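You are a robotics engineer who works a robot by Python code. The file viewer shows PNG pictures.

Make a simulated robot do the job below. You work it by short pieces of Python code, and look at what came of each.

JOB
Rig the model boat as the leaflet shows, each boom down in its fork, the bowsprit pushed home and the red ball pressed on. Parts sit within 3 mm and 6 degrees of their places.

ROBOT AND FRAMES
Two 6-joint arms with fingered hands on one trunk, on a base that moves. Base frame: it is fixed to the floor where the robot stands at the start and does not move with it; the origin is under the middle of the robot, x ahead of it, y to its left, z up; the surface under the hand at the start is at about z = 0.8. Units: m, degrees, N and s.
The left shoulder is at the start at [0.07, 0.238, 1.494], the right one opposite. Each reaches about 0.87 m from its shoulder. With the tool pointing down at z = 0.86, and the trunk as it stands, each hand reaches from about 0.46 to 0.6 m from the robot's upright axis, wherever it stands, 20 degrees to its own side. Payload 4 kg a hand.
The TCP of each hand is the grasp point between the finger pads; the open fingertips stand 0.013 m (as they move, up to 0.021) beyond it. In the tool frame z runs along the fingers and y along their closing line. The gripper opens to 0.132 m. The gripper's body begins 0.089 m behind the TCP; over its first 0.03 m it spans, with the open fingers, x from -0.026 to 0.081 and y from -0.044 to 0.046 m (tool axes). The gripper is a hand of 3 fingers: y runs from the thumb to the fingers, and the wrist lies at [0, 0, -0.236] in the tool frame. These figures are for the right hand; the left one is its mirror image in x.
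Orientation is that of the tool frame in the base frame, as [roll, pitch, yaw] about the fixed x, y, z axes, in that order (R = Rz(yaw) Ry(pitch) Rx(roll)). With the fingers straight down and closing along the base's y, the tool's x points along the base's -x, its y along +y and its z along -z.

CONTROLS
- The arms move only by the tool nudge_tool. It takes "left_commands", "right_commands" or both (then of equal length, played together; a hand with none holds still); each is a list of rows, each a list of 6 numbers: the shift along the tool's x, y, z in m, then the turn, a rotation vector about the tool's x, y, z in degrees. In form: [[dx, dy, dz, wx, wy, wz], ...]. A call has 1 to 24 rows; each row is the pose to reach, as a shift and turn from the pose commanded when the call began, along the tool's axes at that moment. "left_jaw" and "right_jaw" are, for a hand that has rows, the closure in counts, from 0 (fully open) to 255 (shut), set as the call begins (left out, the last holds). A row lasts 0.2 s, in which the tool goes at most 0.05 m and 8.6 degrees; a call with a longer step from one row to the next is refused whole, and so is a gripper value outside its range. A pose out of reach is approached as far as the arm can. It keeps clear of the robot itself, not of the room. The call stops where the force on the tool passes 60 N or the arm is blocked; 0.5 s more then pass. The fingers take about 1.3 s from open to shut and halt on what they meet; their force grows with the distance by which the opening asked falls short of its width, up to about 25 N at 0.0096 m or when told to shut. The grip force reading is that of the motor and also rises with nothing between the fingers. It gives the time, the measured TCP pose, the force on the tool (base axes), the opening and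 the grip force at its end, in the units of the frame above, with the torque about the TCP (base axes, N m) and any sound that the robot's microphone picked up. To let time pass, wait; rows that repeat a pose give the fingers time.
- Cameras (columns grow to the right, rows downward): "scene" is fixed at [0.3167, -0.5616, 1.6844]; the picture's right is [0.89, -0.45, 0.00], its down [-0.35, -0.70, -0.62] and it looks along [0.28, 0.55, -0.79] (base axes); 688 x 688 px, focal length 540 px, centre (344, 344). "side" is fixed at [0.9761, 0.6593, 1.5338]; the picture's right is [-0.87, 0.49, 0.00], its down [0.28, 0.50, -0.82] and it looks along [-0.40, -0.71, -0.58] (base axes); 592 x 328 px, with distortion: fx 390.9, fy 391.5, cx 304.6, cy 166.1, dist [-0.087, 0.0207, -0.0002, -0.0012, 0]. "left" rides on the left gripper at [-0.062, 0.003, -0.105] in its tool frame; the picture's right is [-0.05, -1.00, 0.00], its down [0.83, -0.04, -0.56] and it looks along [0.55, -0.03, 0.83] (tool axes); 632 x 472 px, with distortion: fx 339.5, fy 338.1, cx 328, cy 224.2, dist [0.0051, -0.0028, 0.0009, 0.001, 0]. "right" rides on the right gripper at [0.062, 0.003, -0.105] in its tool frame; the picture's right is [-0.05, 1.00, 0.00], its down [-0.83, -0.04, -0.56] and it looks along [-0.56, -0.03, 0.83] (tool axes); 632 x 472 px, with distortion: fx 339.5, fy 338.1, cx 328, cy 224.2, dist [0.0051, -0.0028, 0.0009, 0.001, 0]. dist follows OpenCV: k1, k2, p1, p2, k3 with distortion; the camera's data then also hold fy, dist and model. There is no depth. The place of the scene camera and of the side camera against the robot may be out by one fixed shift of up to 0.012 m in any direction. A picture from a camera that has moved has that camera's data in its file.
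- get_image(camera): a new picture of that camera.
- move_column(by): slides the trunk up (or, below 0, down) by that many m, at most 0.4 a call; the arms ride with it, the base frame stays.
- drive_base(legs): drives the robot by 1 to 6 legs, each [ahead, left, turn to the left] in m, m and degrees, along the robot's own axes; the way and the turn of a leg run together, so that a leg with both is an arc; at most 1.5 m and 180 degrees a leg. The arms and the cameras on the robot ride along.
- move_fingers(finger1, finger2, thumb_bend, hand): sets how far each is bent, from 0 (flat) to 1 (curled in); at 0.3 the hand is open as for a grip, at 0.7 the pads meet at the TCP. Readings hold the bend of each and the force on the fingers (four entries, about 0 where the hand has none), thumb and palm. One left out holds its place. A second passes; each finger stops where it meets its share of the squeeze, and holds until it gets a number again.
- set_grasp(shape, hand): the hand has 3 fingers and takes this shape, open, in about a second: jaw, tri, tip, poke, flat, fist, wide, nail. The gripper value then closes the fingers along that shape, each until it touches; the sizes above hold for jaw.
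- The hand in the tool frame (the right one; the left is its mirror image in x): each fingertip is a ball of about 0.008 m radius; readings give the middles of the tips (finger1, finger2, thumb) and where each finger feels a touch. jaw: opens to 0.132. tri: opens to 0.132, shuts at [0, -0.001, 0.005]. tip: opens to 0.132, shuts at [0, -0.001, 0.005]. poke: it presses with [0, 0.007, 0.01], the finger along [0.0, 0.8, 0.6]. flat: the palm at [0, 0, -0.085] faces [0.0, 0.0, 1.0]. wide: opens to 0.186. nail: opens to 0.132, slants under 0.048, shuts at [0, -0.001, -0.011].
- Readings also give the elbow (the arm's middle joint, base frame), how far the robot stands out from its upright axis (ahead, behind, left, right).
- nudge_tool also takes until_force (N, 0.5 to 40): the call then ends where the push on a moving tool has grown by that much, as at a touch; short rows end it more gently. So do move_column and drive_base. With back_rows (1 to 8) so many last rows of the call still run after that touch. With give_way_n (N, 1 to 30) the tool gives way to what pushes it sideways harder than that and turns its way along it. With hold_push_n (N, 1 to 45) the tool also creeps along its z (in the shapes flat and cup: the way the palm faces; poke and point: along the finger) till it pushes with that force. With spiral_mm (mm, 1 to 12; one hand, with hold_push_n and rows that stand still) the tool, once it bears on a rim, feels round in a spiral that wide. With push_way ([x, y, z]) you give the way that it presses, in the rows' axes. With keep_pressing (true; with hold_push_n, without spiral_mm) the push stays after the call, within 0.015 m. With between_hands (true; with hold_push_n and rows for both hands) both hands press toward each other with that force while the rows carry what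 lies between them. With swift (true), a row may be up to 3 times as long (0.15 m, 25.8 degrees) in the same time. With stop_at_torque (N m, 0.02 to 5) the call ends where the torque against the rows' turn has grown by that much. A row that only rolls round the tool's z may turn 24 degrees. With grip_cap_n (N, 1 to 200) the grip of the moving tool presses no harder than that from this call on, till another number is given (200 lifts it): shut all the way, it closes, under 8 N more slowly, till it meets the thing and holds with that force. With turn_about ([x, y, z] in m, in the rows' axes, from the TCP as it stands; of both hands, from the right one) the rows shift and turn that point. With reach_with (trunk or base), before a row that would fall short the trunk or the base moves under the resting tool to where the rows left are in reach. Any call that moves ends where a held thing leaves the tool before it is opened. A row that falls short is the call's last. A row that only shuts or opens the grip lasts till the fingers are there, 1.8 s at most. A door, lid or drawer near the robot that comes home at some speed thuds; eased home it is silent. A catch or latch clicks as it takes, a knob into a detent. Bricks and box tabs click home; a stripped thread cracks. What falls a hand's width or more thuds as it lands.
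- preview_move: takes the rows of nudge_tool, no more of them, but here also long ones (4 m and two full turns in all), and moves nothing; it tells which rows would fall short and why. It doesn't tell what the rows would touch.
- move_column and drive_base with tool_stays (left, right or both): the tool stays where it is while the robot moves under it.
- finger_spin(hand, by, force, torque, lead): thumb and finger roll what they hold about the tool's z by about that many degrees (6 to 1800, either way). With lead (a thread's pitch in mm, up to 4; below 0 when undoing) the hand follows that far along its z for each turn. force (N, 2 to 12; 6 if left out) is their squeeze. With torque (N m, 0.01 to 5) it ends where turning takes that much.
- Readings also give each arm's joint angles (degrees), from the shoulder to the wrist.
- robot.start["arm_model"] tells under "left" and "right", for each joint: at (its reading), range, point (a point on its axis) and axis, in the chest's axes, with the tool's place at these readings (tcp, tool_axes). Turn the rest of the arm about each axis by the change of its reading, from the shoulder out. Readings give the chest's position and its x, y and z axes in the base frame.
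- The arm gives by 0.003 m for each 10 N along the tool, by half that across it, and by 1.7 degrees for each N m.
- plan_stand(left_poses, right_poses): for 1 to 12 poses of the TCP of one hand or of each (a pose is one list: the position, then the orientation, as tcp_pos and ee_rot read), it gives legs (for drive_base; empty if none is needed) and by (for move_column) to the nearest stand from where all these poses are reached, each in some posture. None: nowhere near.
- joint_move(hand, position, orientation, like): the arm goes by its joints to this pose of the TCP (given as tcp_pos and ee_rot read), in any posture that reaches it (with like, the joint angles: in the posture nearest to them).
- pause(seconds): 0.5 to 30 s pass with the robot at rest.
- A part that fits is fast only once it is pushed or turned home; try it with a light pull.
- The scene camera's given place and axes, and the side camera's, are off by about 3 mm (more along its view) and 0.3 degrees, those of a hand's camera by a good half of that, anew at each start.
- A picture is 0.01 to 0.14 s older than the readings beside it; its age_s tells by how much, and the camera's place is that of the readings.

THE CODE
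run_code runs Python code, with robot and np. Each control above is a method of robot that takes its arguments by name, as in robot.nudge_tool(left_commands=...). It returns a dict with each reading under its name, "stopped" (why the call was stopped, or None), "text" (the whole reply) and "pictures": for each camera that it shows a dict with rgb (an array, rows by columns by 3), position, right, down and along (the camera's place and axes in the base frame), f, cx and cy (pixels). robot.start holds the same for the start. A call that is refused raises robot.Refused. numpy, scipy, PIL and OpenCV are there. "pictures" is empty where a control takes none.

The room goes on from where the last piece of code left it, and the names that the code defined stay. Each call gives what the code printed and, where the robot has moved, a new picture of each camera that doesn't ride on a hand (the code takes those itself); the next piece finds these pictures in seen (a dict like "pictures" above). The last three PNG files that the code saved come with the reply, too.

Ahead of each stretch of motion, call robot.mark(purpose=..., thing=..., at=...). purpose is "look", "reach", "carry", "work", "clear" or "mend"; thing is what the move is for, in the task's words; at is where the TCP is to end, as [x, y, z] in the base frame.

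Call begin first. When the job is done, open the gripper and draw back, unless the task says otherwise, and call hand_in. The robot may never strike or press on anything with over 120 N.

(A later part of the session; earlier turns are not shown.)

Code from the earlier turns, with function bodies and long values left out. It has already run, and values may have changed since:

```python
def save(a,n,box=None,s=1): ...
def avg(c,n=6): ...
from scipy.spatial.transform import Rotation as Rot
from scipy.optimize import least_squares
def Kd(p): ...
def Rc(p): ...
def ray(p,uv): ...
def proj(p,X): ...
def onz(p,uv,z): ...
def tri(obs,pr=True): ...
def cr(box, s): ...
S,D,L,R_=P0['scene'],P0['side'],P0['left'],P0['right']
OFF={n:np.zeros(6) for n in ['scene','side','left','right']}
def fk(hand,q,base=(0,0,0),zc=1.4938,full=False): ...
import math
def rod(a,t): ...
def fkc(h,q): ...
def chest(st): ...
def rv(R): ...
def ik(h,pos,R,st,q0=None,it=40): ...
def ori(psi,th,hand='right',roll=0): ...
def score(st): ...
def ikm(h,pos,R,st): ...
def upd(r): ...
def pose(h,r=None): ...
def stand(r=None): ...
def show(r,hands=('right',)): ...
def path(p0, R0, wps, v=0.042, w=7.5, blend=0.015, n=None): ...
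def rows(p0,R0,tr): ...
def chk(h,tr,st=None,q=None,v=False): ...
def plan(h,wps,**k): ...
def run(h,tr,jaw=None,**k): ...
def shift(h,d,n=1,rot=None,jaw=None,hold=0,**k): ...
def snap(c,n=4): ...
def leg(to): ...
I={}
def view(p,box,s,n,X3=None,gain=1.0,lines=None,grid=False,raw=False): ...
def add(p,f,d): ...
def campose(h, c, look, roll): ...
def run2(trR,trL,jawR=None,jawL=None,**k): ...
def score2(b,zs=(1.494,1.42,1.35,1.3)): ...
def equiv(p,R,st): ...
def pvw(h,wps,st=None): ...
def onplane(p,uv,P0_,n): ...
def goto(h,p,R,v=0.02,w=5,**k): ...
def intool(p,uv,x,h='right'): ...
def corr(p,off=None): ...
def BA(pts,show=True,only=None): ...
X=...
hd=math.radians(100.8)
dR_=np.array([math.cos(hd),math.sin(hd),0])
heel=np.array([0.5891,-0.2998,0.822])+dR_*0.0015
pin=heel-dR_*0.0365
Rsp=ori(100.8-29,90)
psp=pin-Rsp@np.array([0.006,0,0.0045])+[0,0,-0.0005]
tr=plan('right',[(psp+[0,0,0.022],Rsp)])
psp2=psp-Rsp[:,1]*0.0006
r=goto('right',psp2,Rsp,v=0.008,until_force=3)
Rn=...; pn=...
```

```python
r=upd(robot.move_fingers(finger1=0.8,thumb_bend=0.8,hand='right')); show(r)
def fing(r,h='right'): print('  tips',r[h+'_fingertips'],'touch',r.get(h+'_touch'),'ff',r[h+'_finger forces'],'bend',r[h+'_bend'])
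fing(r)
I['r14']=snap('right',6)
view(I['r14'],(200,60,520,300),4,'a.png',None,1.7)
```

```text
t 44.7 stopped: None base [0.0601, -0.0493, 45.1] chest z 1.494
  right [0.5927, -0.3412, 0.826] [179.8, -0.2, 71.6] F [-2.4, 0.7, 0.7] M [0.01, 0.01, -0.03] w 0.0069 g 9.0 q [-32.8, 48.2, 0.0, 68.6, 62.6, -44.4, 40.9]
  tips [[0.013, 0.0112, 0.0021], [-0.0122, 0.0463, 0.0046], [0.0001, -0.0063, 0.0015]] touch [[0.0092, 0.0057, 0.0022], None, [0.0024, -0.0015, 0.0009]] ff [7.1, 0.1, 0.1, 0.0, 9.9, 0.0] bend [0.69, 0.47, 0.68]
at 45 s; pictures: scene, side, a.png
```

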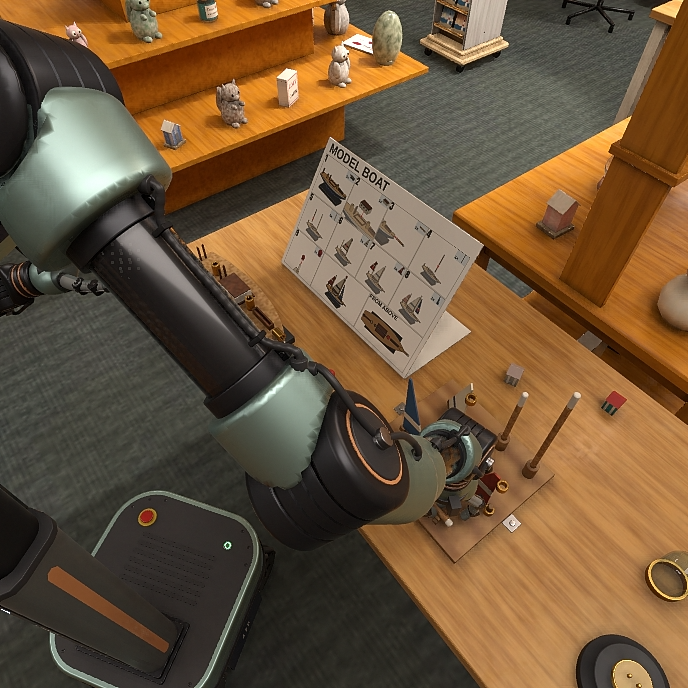

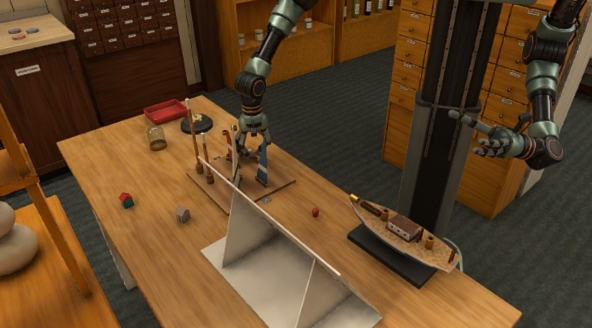

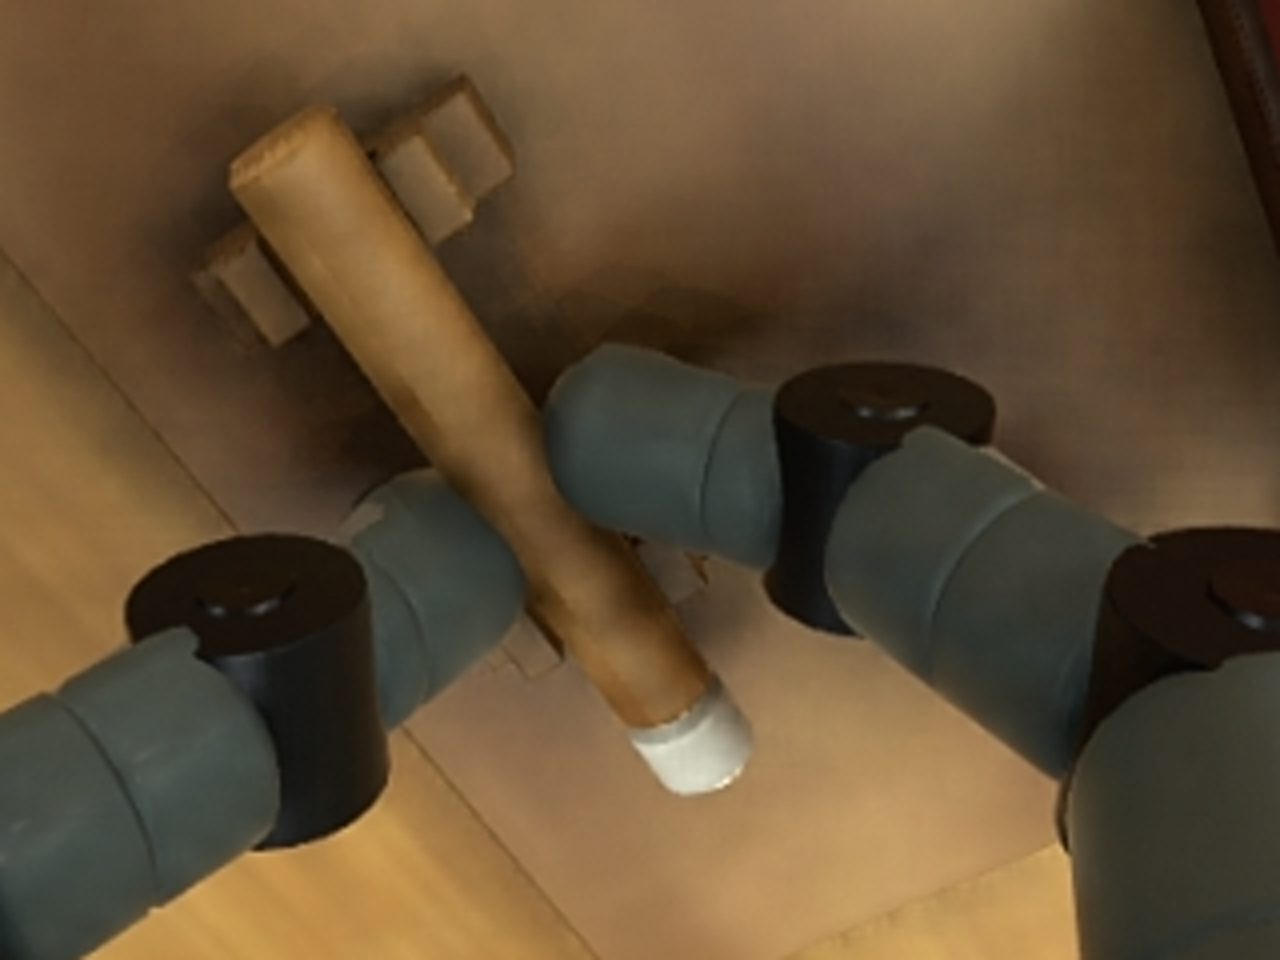

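```python
robot.mark(purpose='carry',thing='bowsprit',at=[0.497,0.03,0.892])
r=shift('right',(0,0,0.03),n=4); fing(r)
I['r15']=snap('right',6); I['l15']=snap('left',8)
view(I['r15'],(200,60,520,300),4,'a.png',None,1.7)
view(I['l15'],(440,250,520,310),14,'b.png',None,1.3)
```

```text
t 45.8 stopped: None base [0.0602, -0.0493, 45.1] chest z 1.4927
  right [0.5926, -0.3382, 0.8552] [179.6, -0.3, 71.6] F [-0.5, -0.4, 1.3] M [0.03, 0.01, 0.0] w 0.0068 g 8.9 q [-39.8, 54.5, 0.0, 76.5, 65.3, -42.9, 47.6]
  tips [[0.0116, 0.012, 0.0032], [-0.0122, 0.0463, 0.0046], [0.0002, -0.0067, 0.0013]] touch [[0.0094, 0.0073, 0.0019], None, [0.0035, -0.0012, 0.0014]] ff [9.2, 0.1, 0.1, 0.1, 9.2, 0.1] bend [0.69, 0.47, 0.69]
at 46 s; pictures: scene, side, a.png, b.png
```

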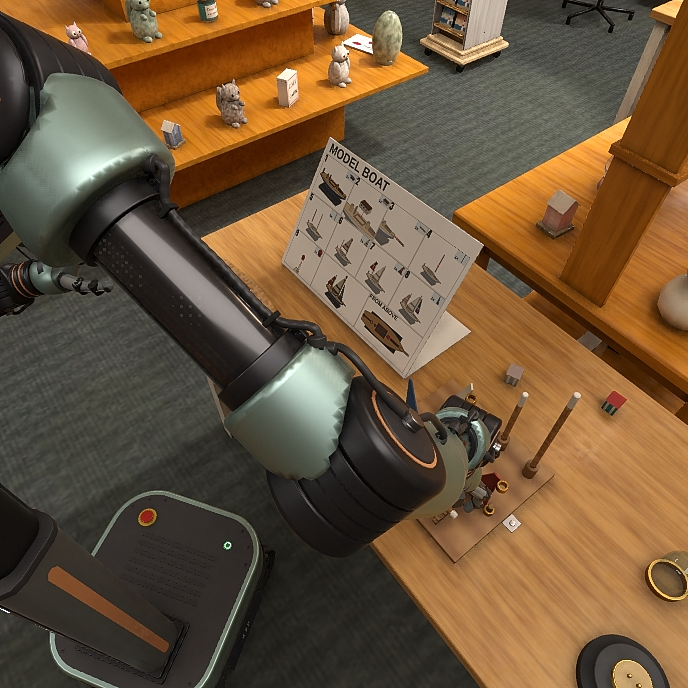

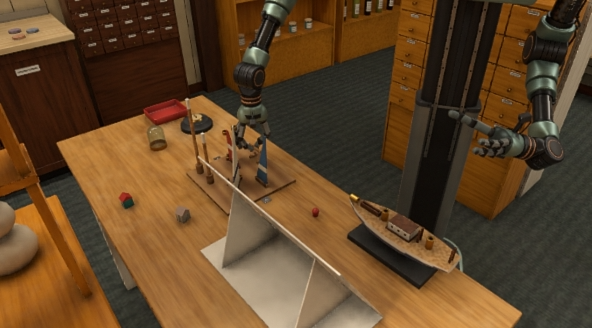

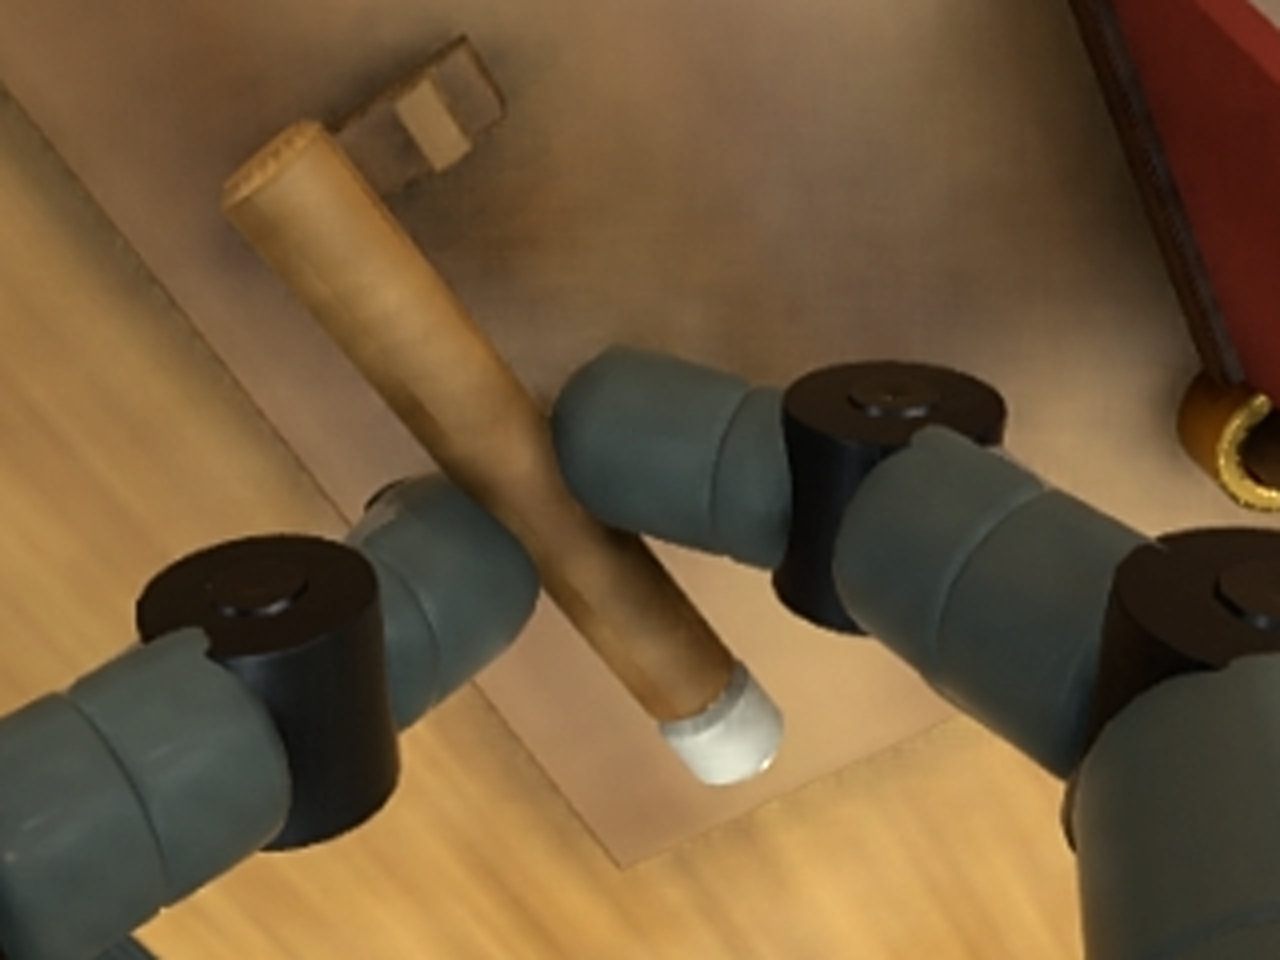

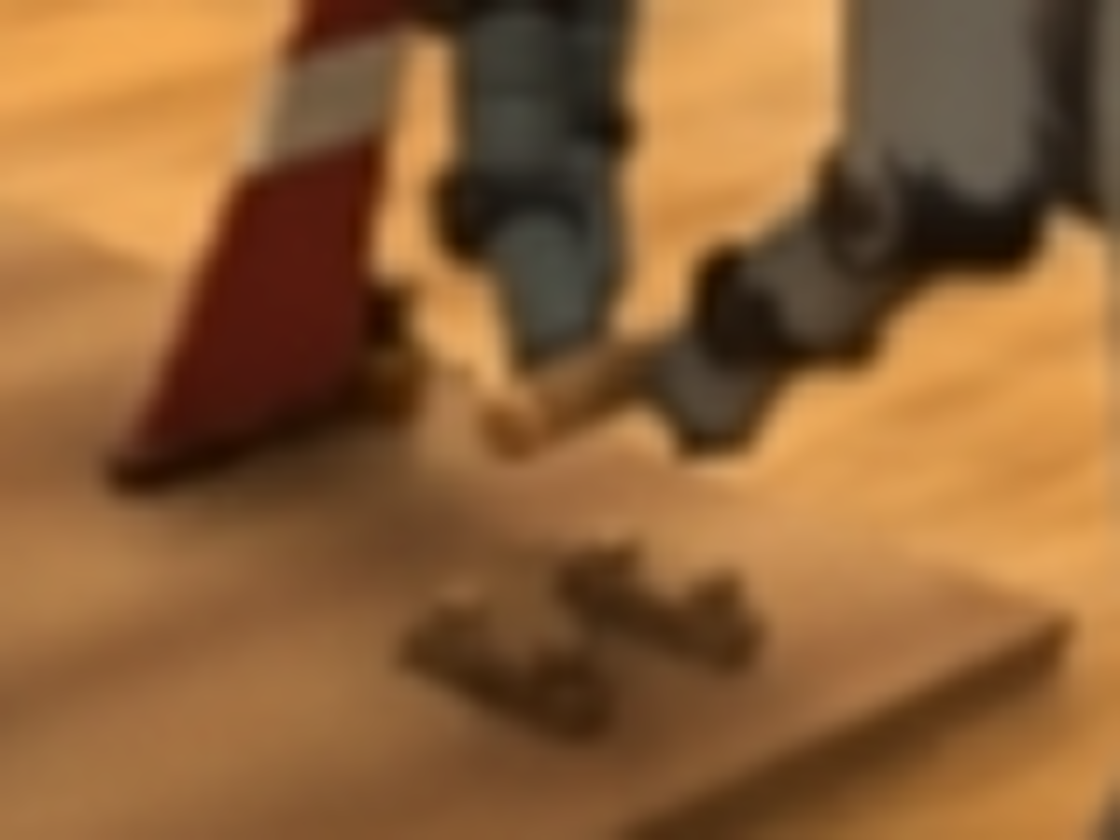

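```python
# camera in tool frame (mean of readings, with the fitted correction)
def camtool(h):
    ps=[p for p in I.values() if p['name']==h]
    ts=[];Rs=[]
    for p in ps:
        pn,Rn=pose(h,p['rd']); ts.append(Rn.T@(p['position']-pn)); Rs.append(Rn.T@Rc(p))
    t=np.array([0.062*(1 if h=='right' else -1),0.003,-0.105]); R=Rot.from_matrix(np.array(Rs)).mean().as_matrix()
    o=OFF[h]; return t+R@o[:3],R@Rot.from_rotvec(o[3:]).as_matrix()
def toolcam(p):
    t,R=camtool(p['name']); q=dict(p); q['position']=t; q['right'],q['down'],q['along']=R.T; return q
def toolpose(p):
    # tool pose implied by the (corrected) camera pose
    q=corr(p); t,R=camtool(p['name']); Rw=Rc(q)@R.T; return q['position']-Rw@t,Rw
tc=toolcam(I['r15']); f=cr((200,60),4)
a=[onz(tc,f(*u),0.0015) for u in [(222,205),(322,121),(660,722),(738,658)]]
h_=(a[0]+a[1])/2; t_=(a[2]+a[3])/2; dT=(h_-t_)/np.linalg.norm(h_-t_); heelT=h_+dT*0.0012
print(heelT,dT,np.degrees(np.arctan2(-dT[1],dT[0])),np.linalg.norm(a[0]-a[1]),np.linalg.norm(a[2]-a[3]),np.linalg.norm(h_-t_))
ax=X['sock miz']-X['tubeA']; HB=np.degrees(np.arctan2(ax[1],ax[0])); print(HB)
uA=np.array([math.cos(math.radians(HB)),math.sin(math.radians(HB)),0]); uT=np.array([uA[1],-uA[0],0])
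mouth=X['tubeA']-uA*0.022
Rin=ori(HB-np.degrees(np.arctan2(-dT[1],dT[0])),90)
pre=mouth-uA*0.014-Rin@heelT; print(mouth,pre)
tr=plan('right',[((0.53,-0.29,0.885),ori(72,90)),((0.51,-0.15,0.90),Rin),(pre,Rin)],blend=0.02); chk('right',tr)
pv=robot.preview_move(right_commands=rows(*pose('right'),tr)); print(pv['text'])
if 'fall short' not in pv['text']:
    r=run('right',tr); fing(r)
    I['r16']=snap('right',8); I['l16']=snap('left',8)
    view(I['r16'],(130,0,450,280),4,'a.png',list(X.values())+[mouth],1.7)
    view(I['l16'],(290,270,410,360),11,'b.png',list(X.values())+[mouth],1.3)
```

```text
[ 0.0368 -0.0174  0.0015] [ 0.8349 -0.5505  0.    ] 33.39837902515199 0.010209434522479032 0.010154452005873072 0.06055405420944061
103.23860664824892
[0.4932 0.052  0.8895] [ 0.5001 -0.0022  0.891 ]
right 11 margins [23, 18, 17, 21, 26, 31, 37, 32, 25, 19, 17] maxstep 11 q end [-13.   8.   0.  99.   8. -86.  66.] elbow [ 0.2817 -0.226   1.1769] wrist [ 0.5006 -0.0022  1.1274]
every row is in reach
right fingertips at the last pose, as now bent (base frame): [[0.518, 0.003, 0.889], [0.541, -0.031, 0.887], [0.497, -0.002, 0.891]]
t 49.1 stopped: None base [0.0601, -0.0493, 45.1] chest z 1.4916
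  right [0.5025, -0.0034, 0.8907] [-180.0, 0.2, 69.6] F [-0.4, 0.5, -0.1] M [0.02, 0.01, 0.0] w 0.0067 g 9.1 q [-12.7, 8.7, 0.0, 99.3, 8.4, -86.6, 67.0]
  tips [[0.0116, 0.012, 0.0032], [-0.0122, 0.0463, 0.0046], [0.0002, -0.0067, 0.0013]] touch [[0.0089, 0.0068, 0.0017], None, [0.0041, -0.001, 0.0013]] ff [9.4, 0.0, 0.0, 0.0, 9.3, 0.0] bend [0.69, 0.47, 0.69]
at 49 s; pictures: scene, side, a.png, b.png
```

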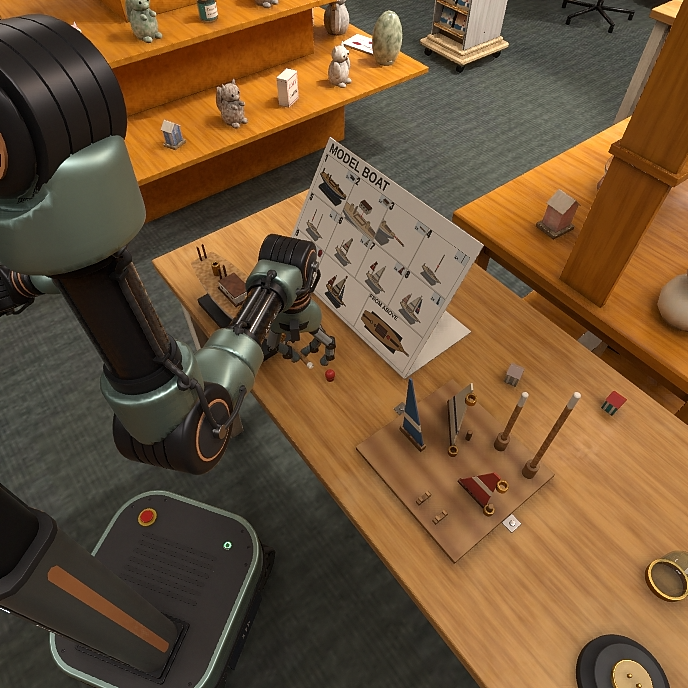

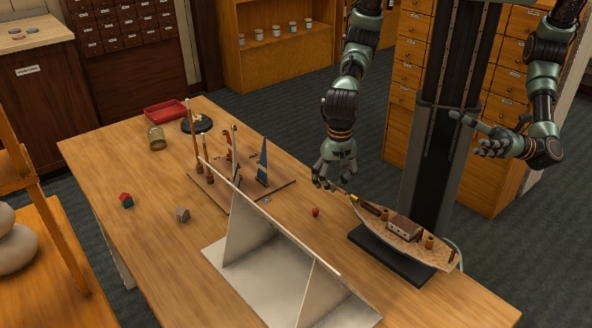

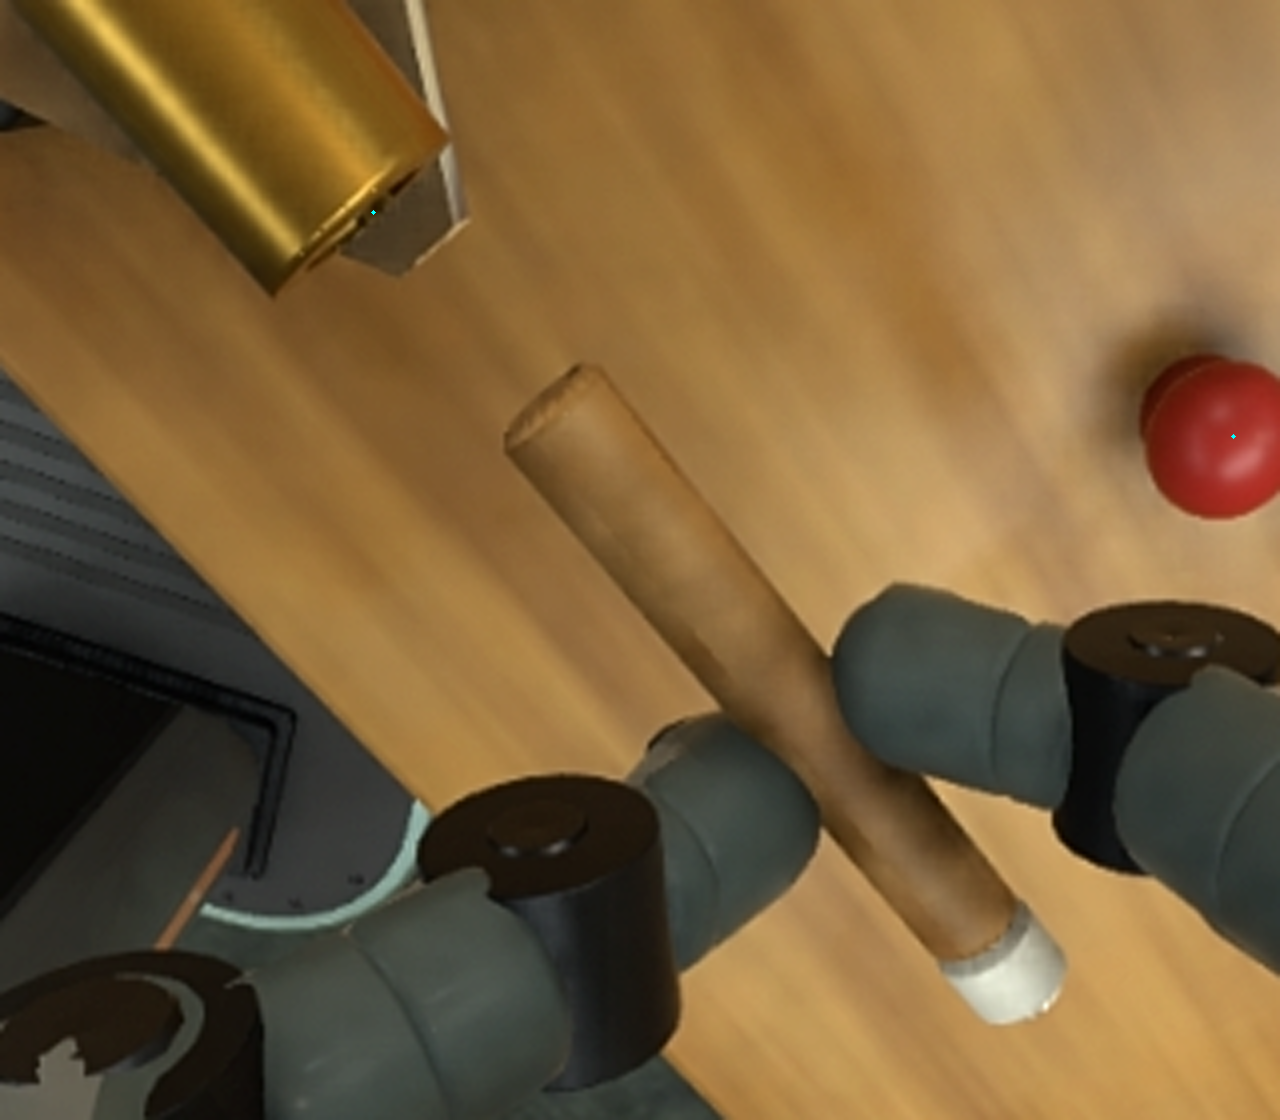

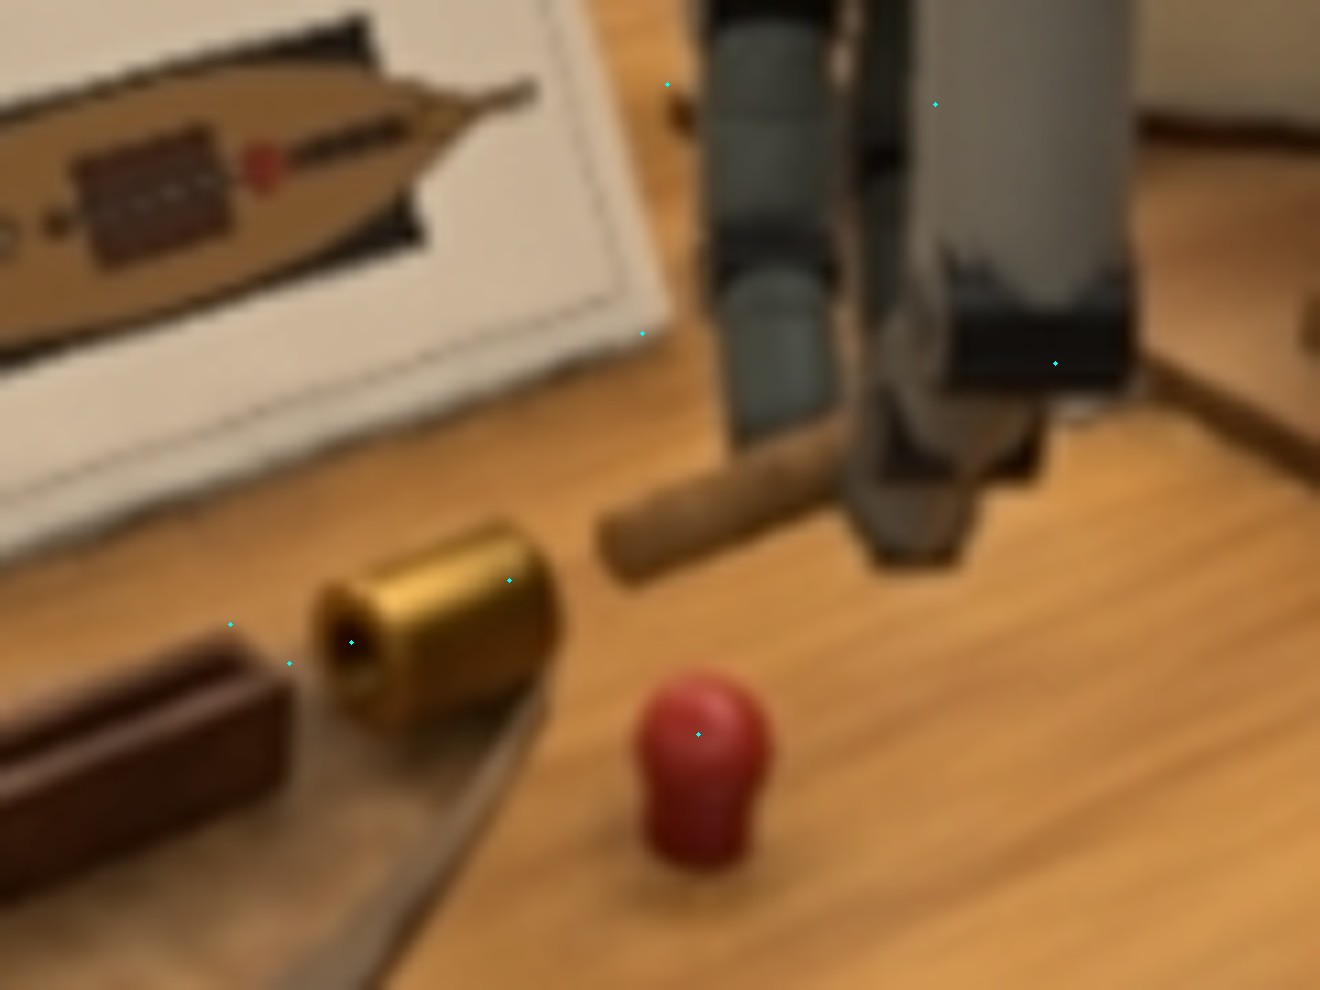

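```python
from scipy.ndimage import map_coordinates, gaussian_filter
def sil(q,A_,B_,r,ts):
    A_=np.array(A_);B_=np.array(B_); d=(B_-A_)/np.linalg.norm(B_-A_); out=[]
    Pm=A_+np.outer(ts,B_-A_); v=Pm-q['position']; v-=np.outer(v@d,d); D_=np.linalg.norm(v,axis=1,keepdims=True); v/=D_; n=np.cross(d,v)
    s=r/D_; c=np.sqrt(1-s*s)
    return [Pm+r*(sg*c*n-s*v) for sg in (-1,1)]
def edgepts(p,q,A_,B_,r,ts,win=2.5,sides=(0,1),thr=3,sm=0.6):
    im=p.setdefault('_f',{}).get(sm)
    if im is None: im=p['_f'][sm]=gaussian_filter((p['rgb']/255.)**1.0*255,(sm,sm,0))
    res=[]
    for si,Sx in enumerate(sil(q,A_,B_,r,ts)):
        if si not in sides: continue
        uv=np.atleast_2d(proj(q,Sx)); t=uv[-1]-uv[0]; t/=np.linalg.norm(t); n=np.array([-t[1],t[0]]); ss=np.arange(-win,win+.01,0.1)
        for u in uv:
            if not (3<u[0]<im.shape[1]-3 and 3<u[1]<im.shape[0]-3): continue
            pr=0
            for k in (-1,0,1):
                xy=u+k*t+np.outer(ss,n); pr=pr+np.array([map_coordinates(im[...,c],[xy[:,1],xy[:,0]],order=3,mode='nearest',prefilter=False) for c in range(3)])/3
            gq=np.linalg.norm(np.gradient(pr,0.1,axis=1),axis=0); i=gq.argmax()
            if gq[i]>thr and 0<i<len(ss)-1: res.append(u+ss[i]*n)
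    return np.array(res)
def fitcyl(views,A_,B_,r,fitr=False,its=(3,1.5),prior=0.02,dirprior=None):
    # views: (picture, camera, ts, sides); returns axis end points and radius
    A_=np.array(A_,float);B_=np.array(B_,float); d=(B_-A_)/np.linalg.norm(B_-A_); e1=np.cross(d,[0.3,0.2,1] if abs(d[2])<.8 else [1,0,0]); e1/=np.linalg.norm(e1); e2=np.cross(d,e1)
    x=np.zeros(5); mk=lambda x:(A_+x[0]*e1+x[1]*e2,B_+x[2]*e1+x[3]*e2,r+(x[4] if fitr else 0))
    for w in its:
        a,b,rr=mk(x); E=[]
        for p,q,ts,sides in views:
            e=edgepts(p,q,a,b,rr,np.array(ts),w,sides)
            if len(e): E.append((q,e,np.array([ray(q,u)[1] for u in e])))
        def f(x):
            a,b,rr=mk(x); dd=(b-a)/np.linalg.norm(b-a); o=[]
            for q,e,V in E:
                n=np.cross(V,dd); n/=np.linalg.norm(n,axis=1,keepdims=True); dist=np.linalg.norm((a+b)/2-q['position'])
                o.append((np.abs(n@(a-q['position']))-rr)/dist*q['f']/0.25)
            o.append(x/prior)
            if dirprior: o.append((x[:2]-x[2:4])/(np.linalg.norm(B_-A_)*math.radians(dirprior)))
            return np.concatenate(o)
        s=least_squares(f,x,loss='soft_l1',x_scale=1e-3); x=s.x
    a,b,rr=mk(x); print('  fit n',[len(e[1]) for e in E],'mad px',round(np.median(np.abs(s.fun))*0.25,2),'r',round(rr*1000,2))
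    return a,b,rr,E
def cyl_lines(p,A_,B_,r,q=None): return sil(q or corr(p),A_,B_,r,np.linspace(0,1,6))
def circ(c,n,r):
    n=np.array(n,float); e1=np.cross(n,[0.3,0.5,0.8]); e1/=np.linalg.norm(e1); e2=np.cross(n,e1); t=np.linspace(0,2*np.pi,40)
    return np.array(c)+r*(np.outer(np.cos(t),e1)+np.outer(np.sin(t),e2))
def bf(P_,o): 
    v=np.array(P_)-o; return np.round(np.array([v@uA,v@uT,v[2]])*1000,2)
def sprit_fit(pr,pl,tr_=(0.04,0.36),tl=(0.06,0.34),mo=None):
    qr,ql=corr(pr),corr(pl); mo=mouth if mo is None else mo
    pn,Rn=toolpose(pr); a0=pn+Rn@heelT; b0=a0-Rn@dT*0.07
    ta,tb,tr2,_=fitcyl([(pr,qr,np.linspace(0.05,0.9,20),(0,1)),(pl,ql,np.linspace(0.2,0.8,8),(0,1))],mo,mo+uA*0.022,0.0083,its=(5,2),dirprior=0.1)
    a,b,rr,_=fitcyl([(pr,qr,np.r_[np.linspace(*tr_,14),np.linspace(0.68,0.84,7)],(0,1)),(pl,ql,np.linspace(*tl,14),(0,1))],a0,b0,0.005,its=(4,2))
    print('tube',bf(ta,mo),bf(tb,mo),'rod heel',bf(a,ta),'rod tip',bf(b,ta))
    return ta,tb,a,b
ta,tb,a,b=sprit_fit(I['r16'],I['l16'])
for k,box,s,n in (('r16',(130,0,450,280),4,'a.png'),('l16',(290,290,410,350),11,'b.png')):
    view(I[k],box,s,n,None,1.5,lines=cyl_lines(I[k],ta,tb,0.0083)+cyl_lines(I[k],a,b,0.005)+[circ(a,uA,0.005),circ(ta,uA,0.0083),circ(tb,uA,0.0083)])
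```

```text
fit n [8, 8] mad px 0.05 r 8.3
  fit n [42, 26] mad px 0.09 r 5.0
tube [-0.   -1.67 -3.94] [22.   -1.67 -3.94] rod heel [-16.01   2.09   1.82] rod tip [-86.01   2.01   2.34]
at 49 s; pictures: a.png, b.png
```

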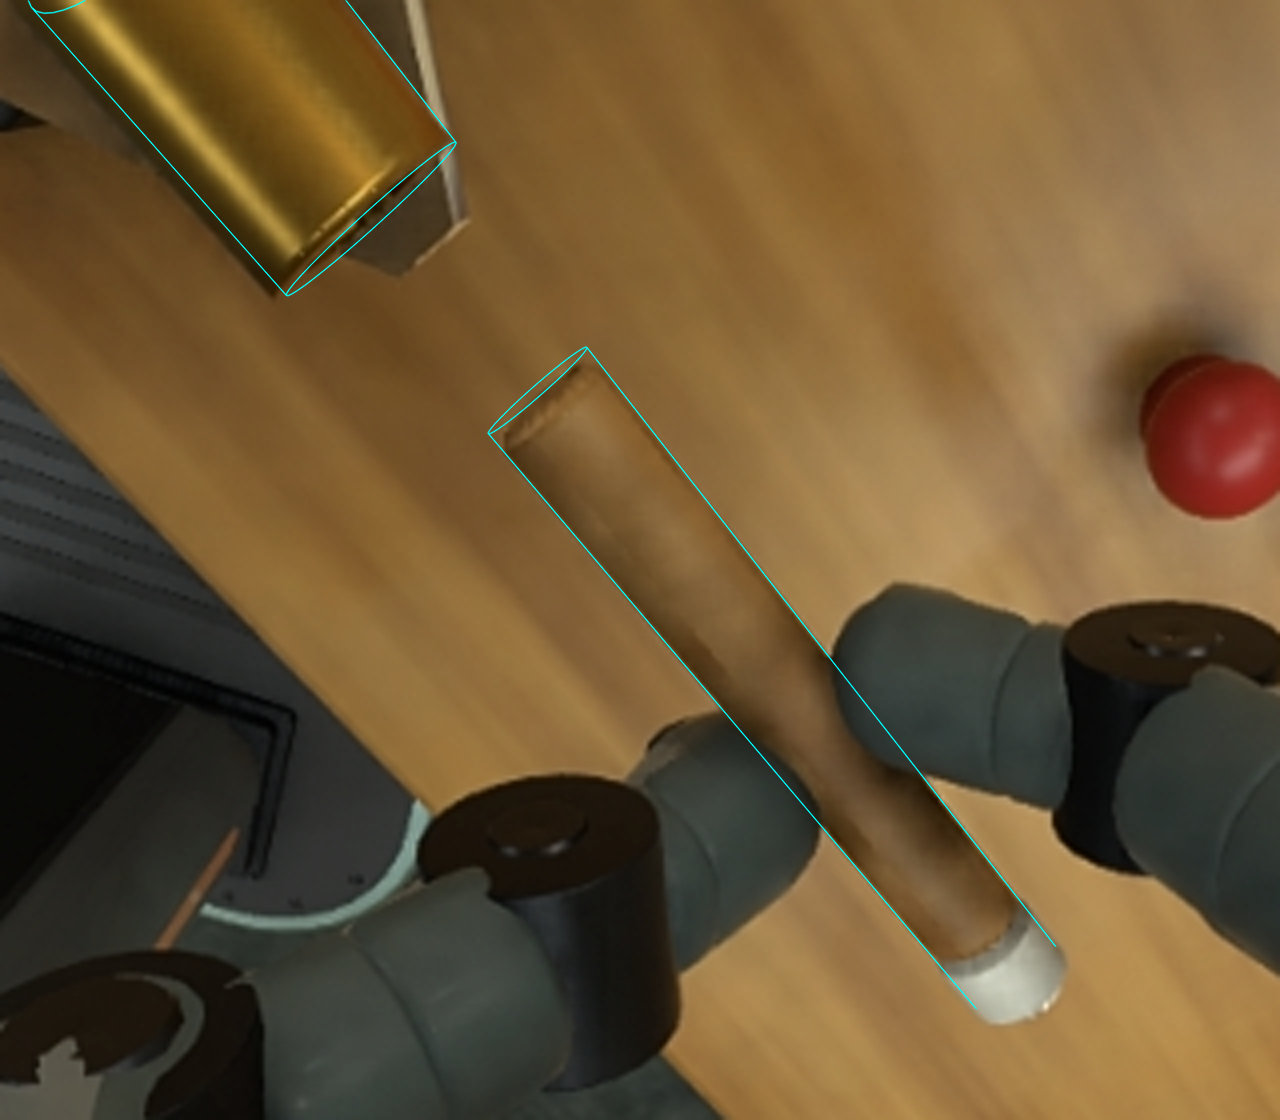

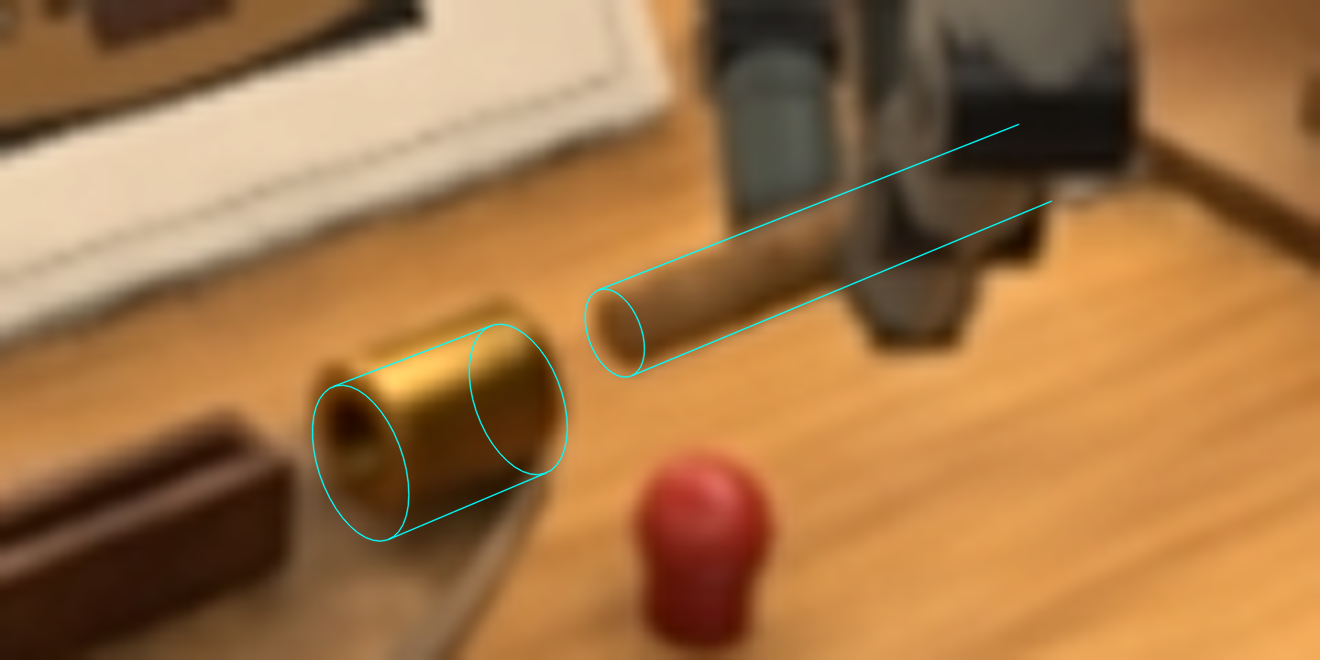

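```python
def tube_manual(pr,pl,um,ua):
    qr,ql=corr(pr),corr(pl)
    s=least_squares(lambda m:np.r_[(proj(qr,m)-um)*1.0,(proj(ql,m+uA*0.022)-ua)*np.array([1,1])],mouth,x_scale=1e-3); print('res',s.fun); return s.x
m16=tube_manual(I['r16'],I['l16'],cr((130,0),4)(361.5,216),cr((290,270),11)(357,652))
print(bf(m16,mouth),'heel',bf(a,m16),'tip',bf(b,m16))
for k,box,s,n in (('r16',(130,0,300,130),6,'a.png'),('l16',(290,290,410,350),11,'b.png')):
    view(I[k],box,s,n,None,1.5,lines=cyl_lines(I[k],m16,m16+uA*0.022,0.0083)+cyl_lines(I[k],a,b,0.005)+[circ(m16,uA,0.0083),circ(m16+uA*0.022,uA,0.0083),circ(m16+uA*0.022,uA,0.0052)])
```

```text
res [ 0.0012  0.0461 -0.2119  0.018 ]
[ 0.3  -1.01 -0.55] heel [-16.31   1.42  -1.57] tip [-86.31   1.34  -1.05]
at 49 s; pictures: a.png, b.png
```

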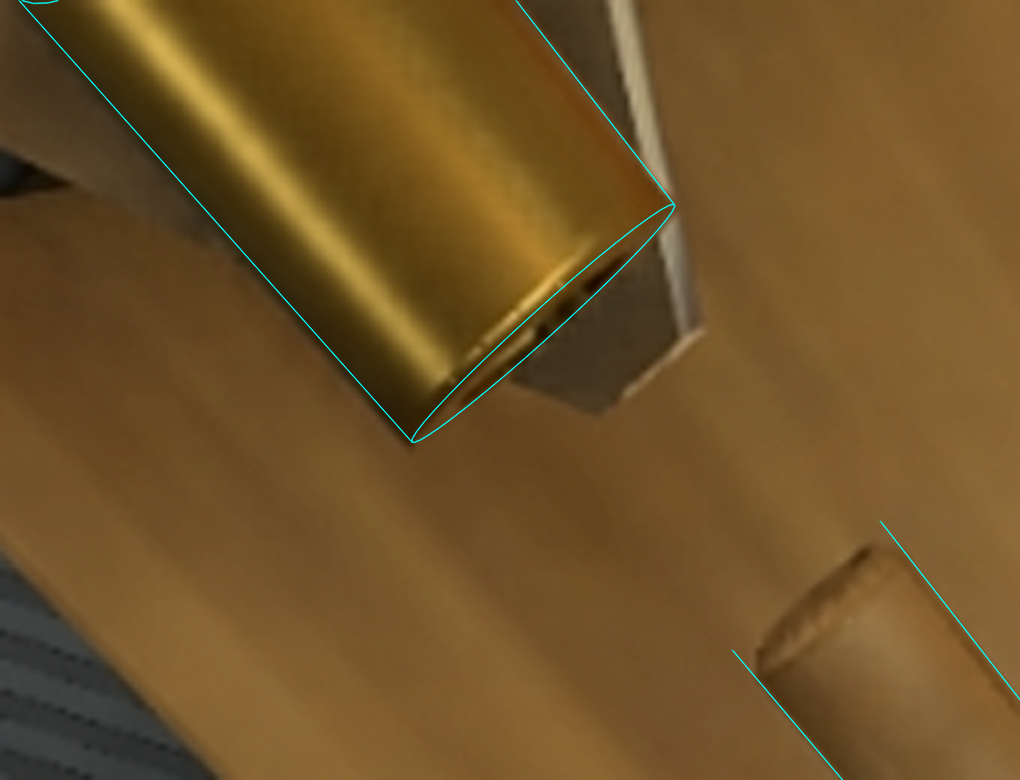

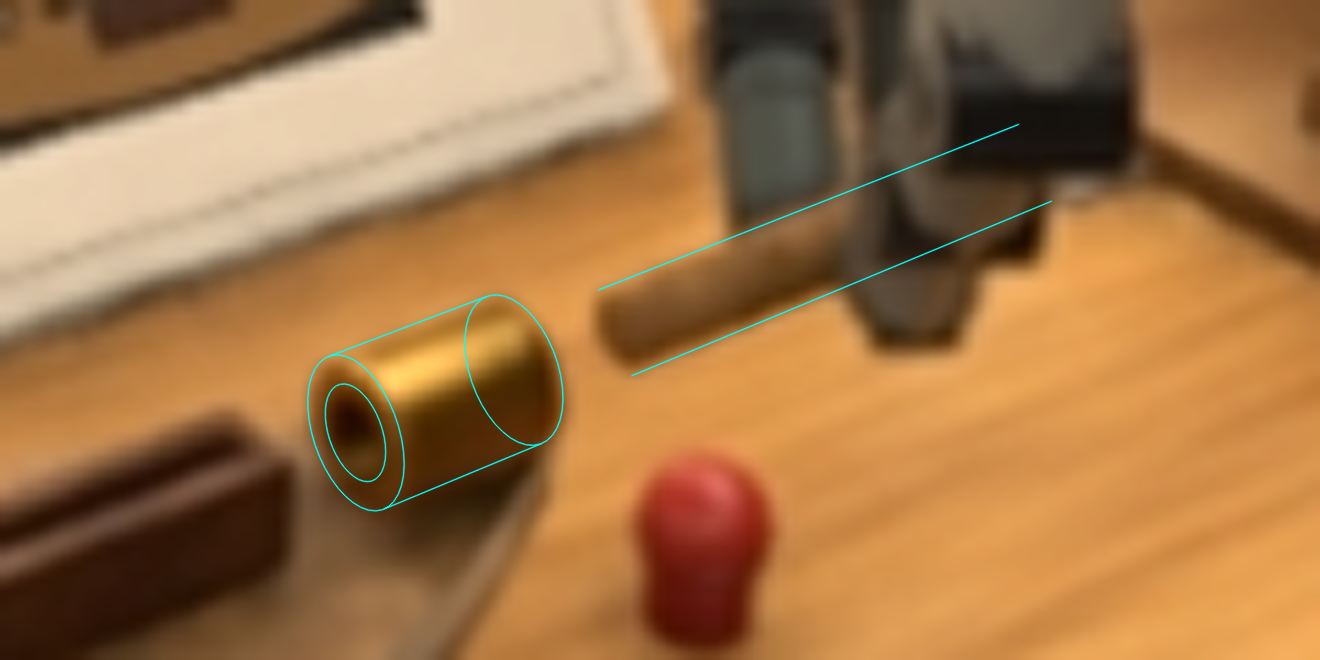

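```python
def bv(s,t,z): return (s*uA+t*uT+np.array([0,0,z]))/1000
r=shift('right',bv(14,-1.4,1.6),n=3)
I['r17']=snap('right',8); I['l17']=snap('left',8)
ta,tb,a,b=sprit_fit(I['r17'],I['l17'],tr_=(0.06,0.36),tl=(0.12,0.34))
view(I['r17'],(130,0,330,170),6,'a.png',None,1.5,lines=cyl_lines(I['r17'],a,b,0.005))
view(I['l17'],(290,290,410,350),11,'b.png',None,1.5)
```

```text
t 50.0 stopped: None base [0.0601, -0.0493, 45.1] chest z 1.4916
  right [0.4979, 0.0093, 0.8921] [-180.0, 0.2, 69.6] F [-0.6, -0.2, 0.5] M [0.02, 0.05, 0.02] w 0.0067 g 9.9 q [-11.7, 6.4, 0.0, 99.0, 6.2, -87.4, 66.6]
  fit n [39, 14] mad px 0.35 r 8.3
  fit n [42, 27] mad px 0.11 r 5.0
tube [ 0.   -0.08 -1.15] [22.   -0.07 -1.15] rod heel [-1.78  0.26 -0.18] rod tip [-71.78   0.12  -0.05]
at 50 s; pictures: scene, side, a.png, b.png
```

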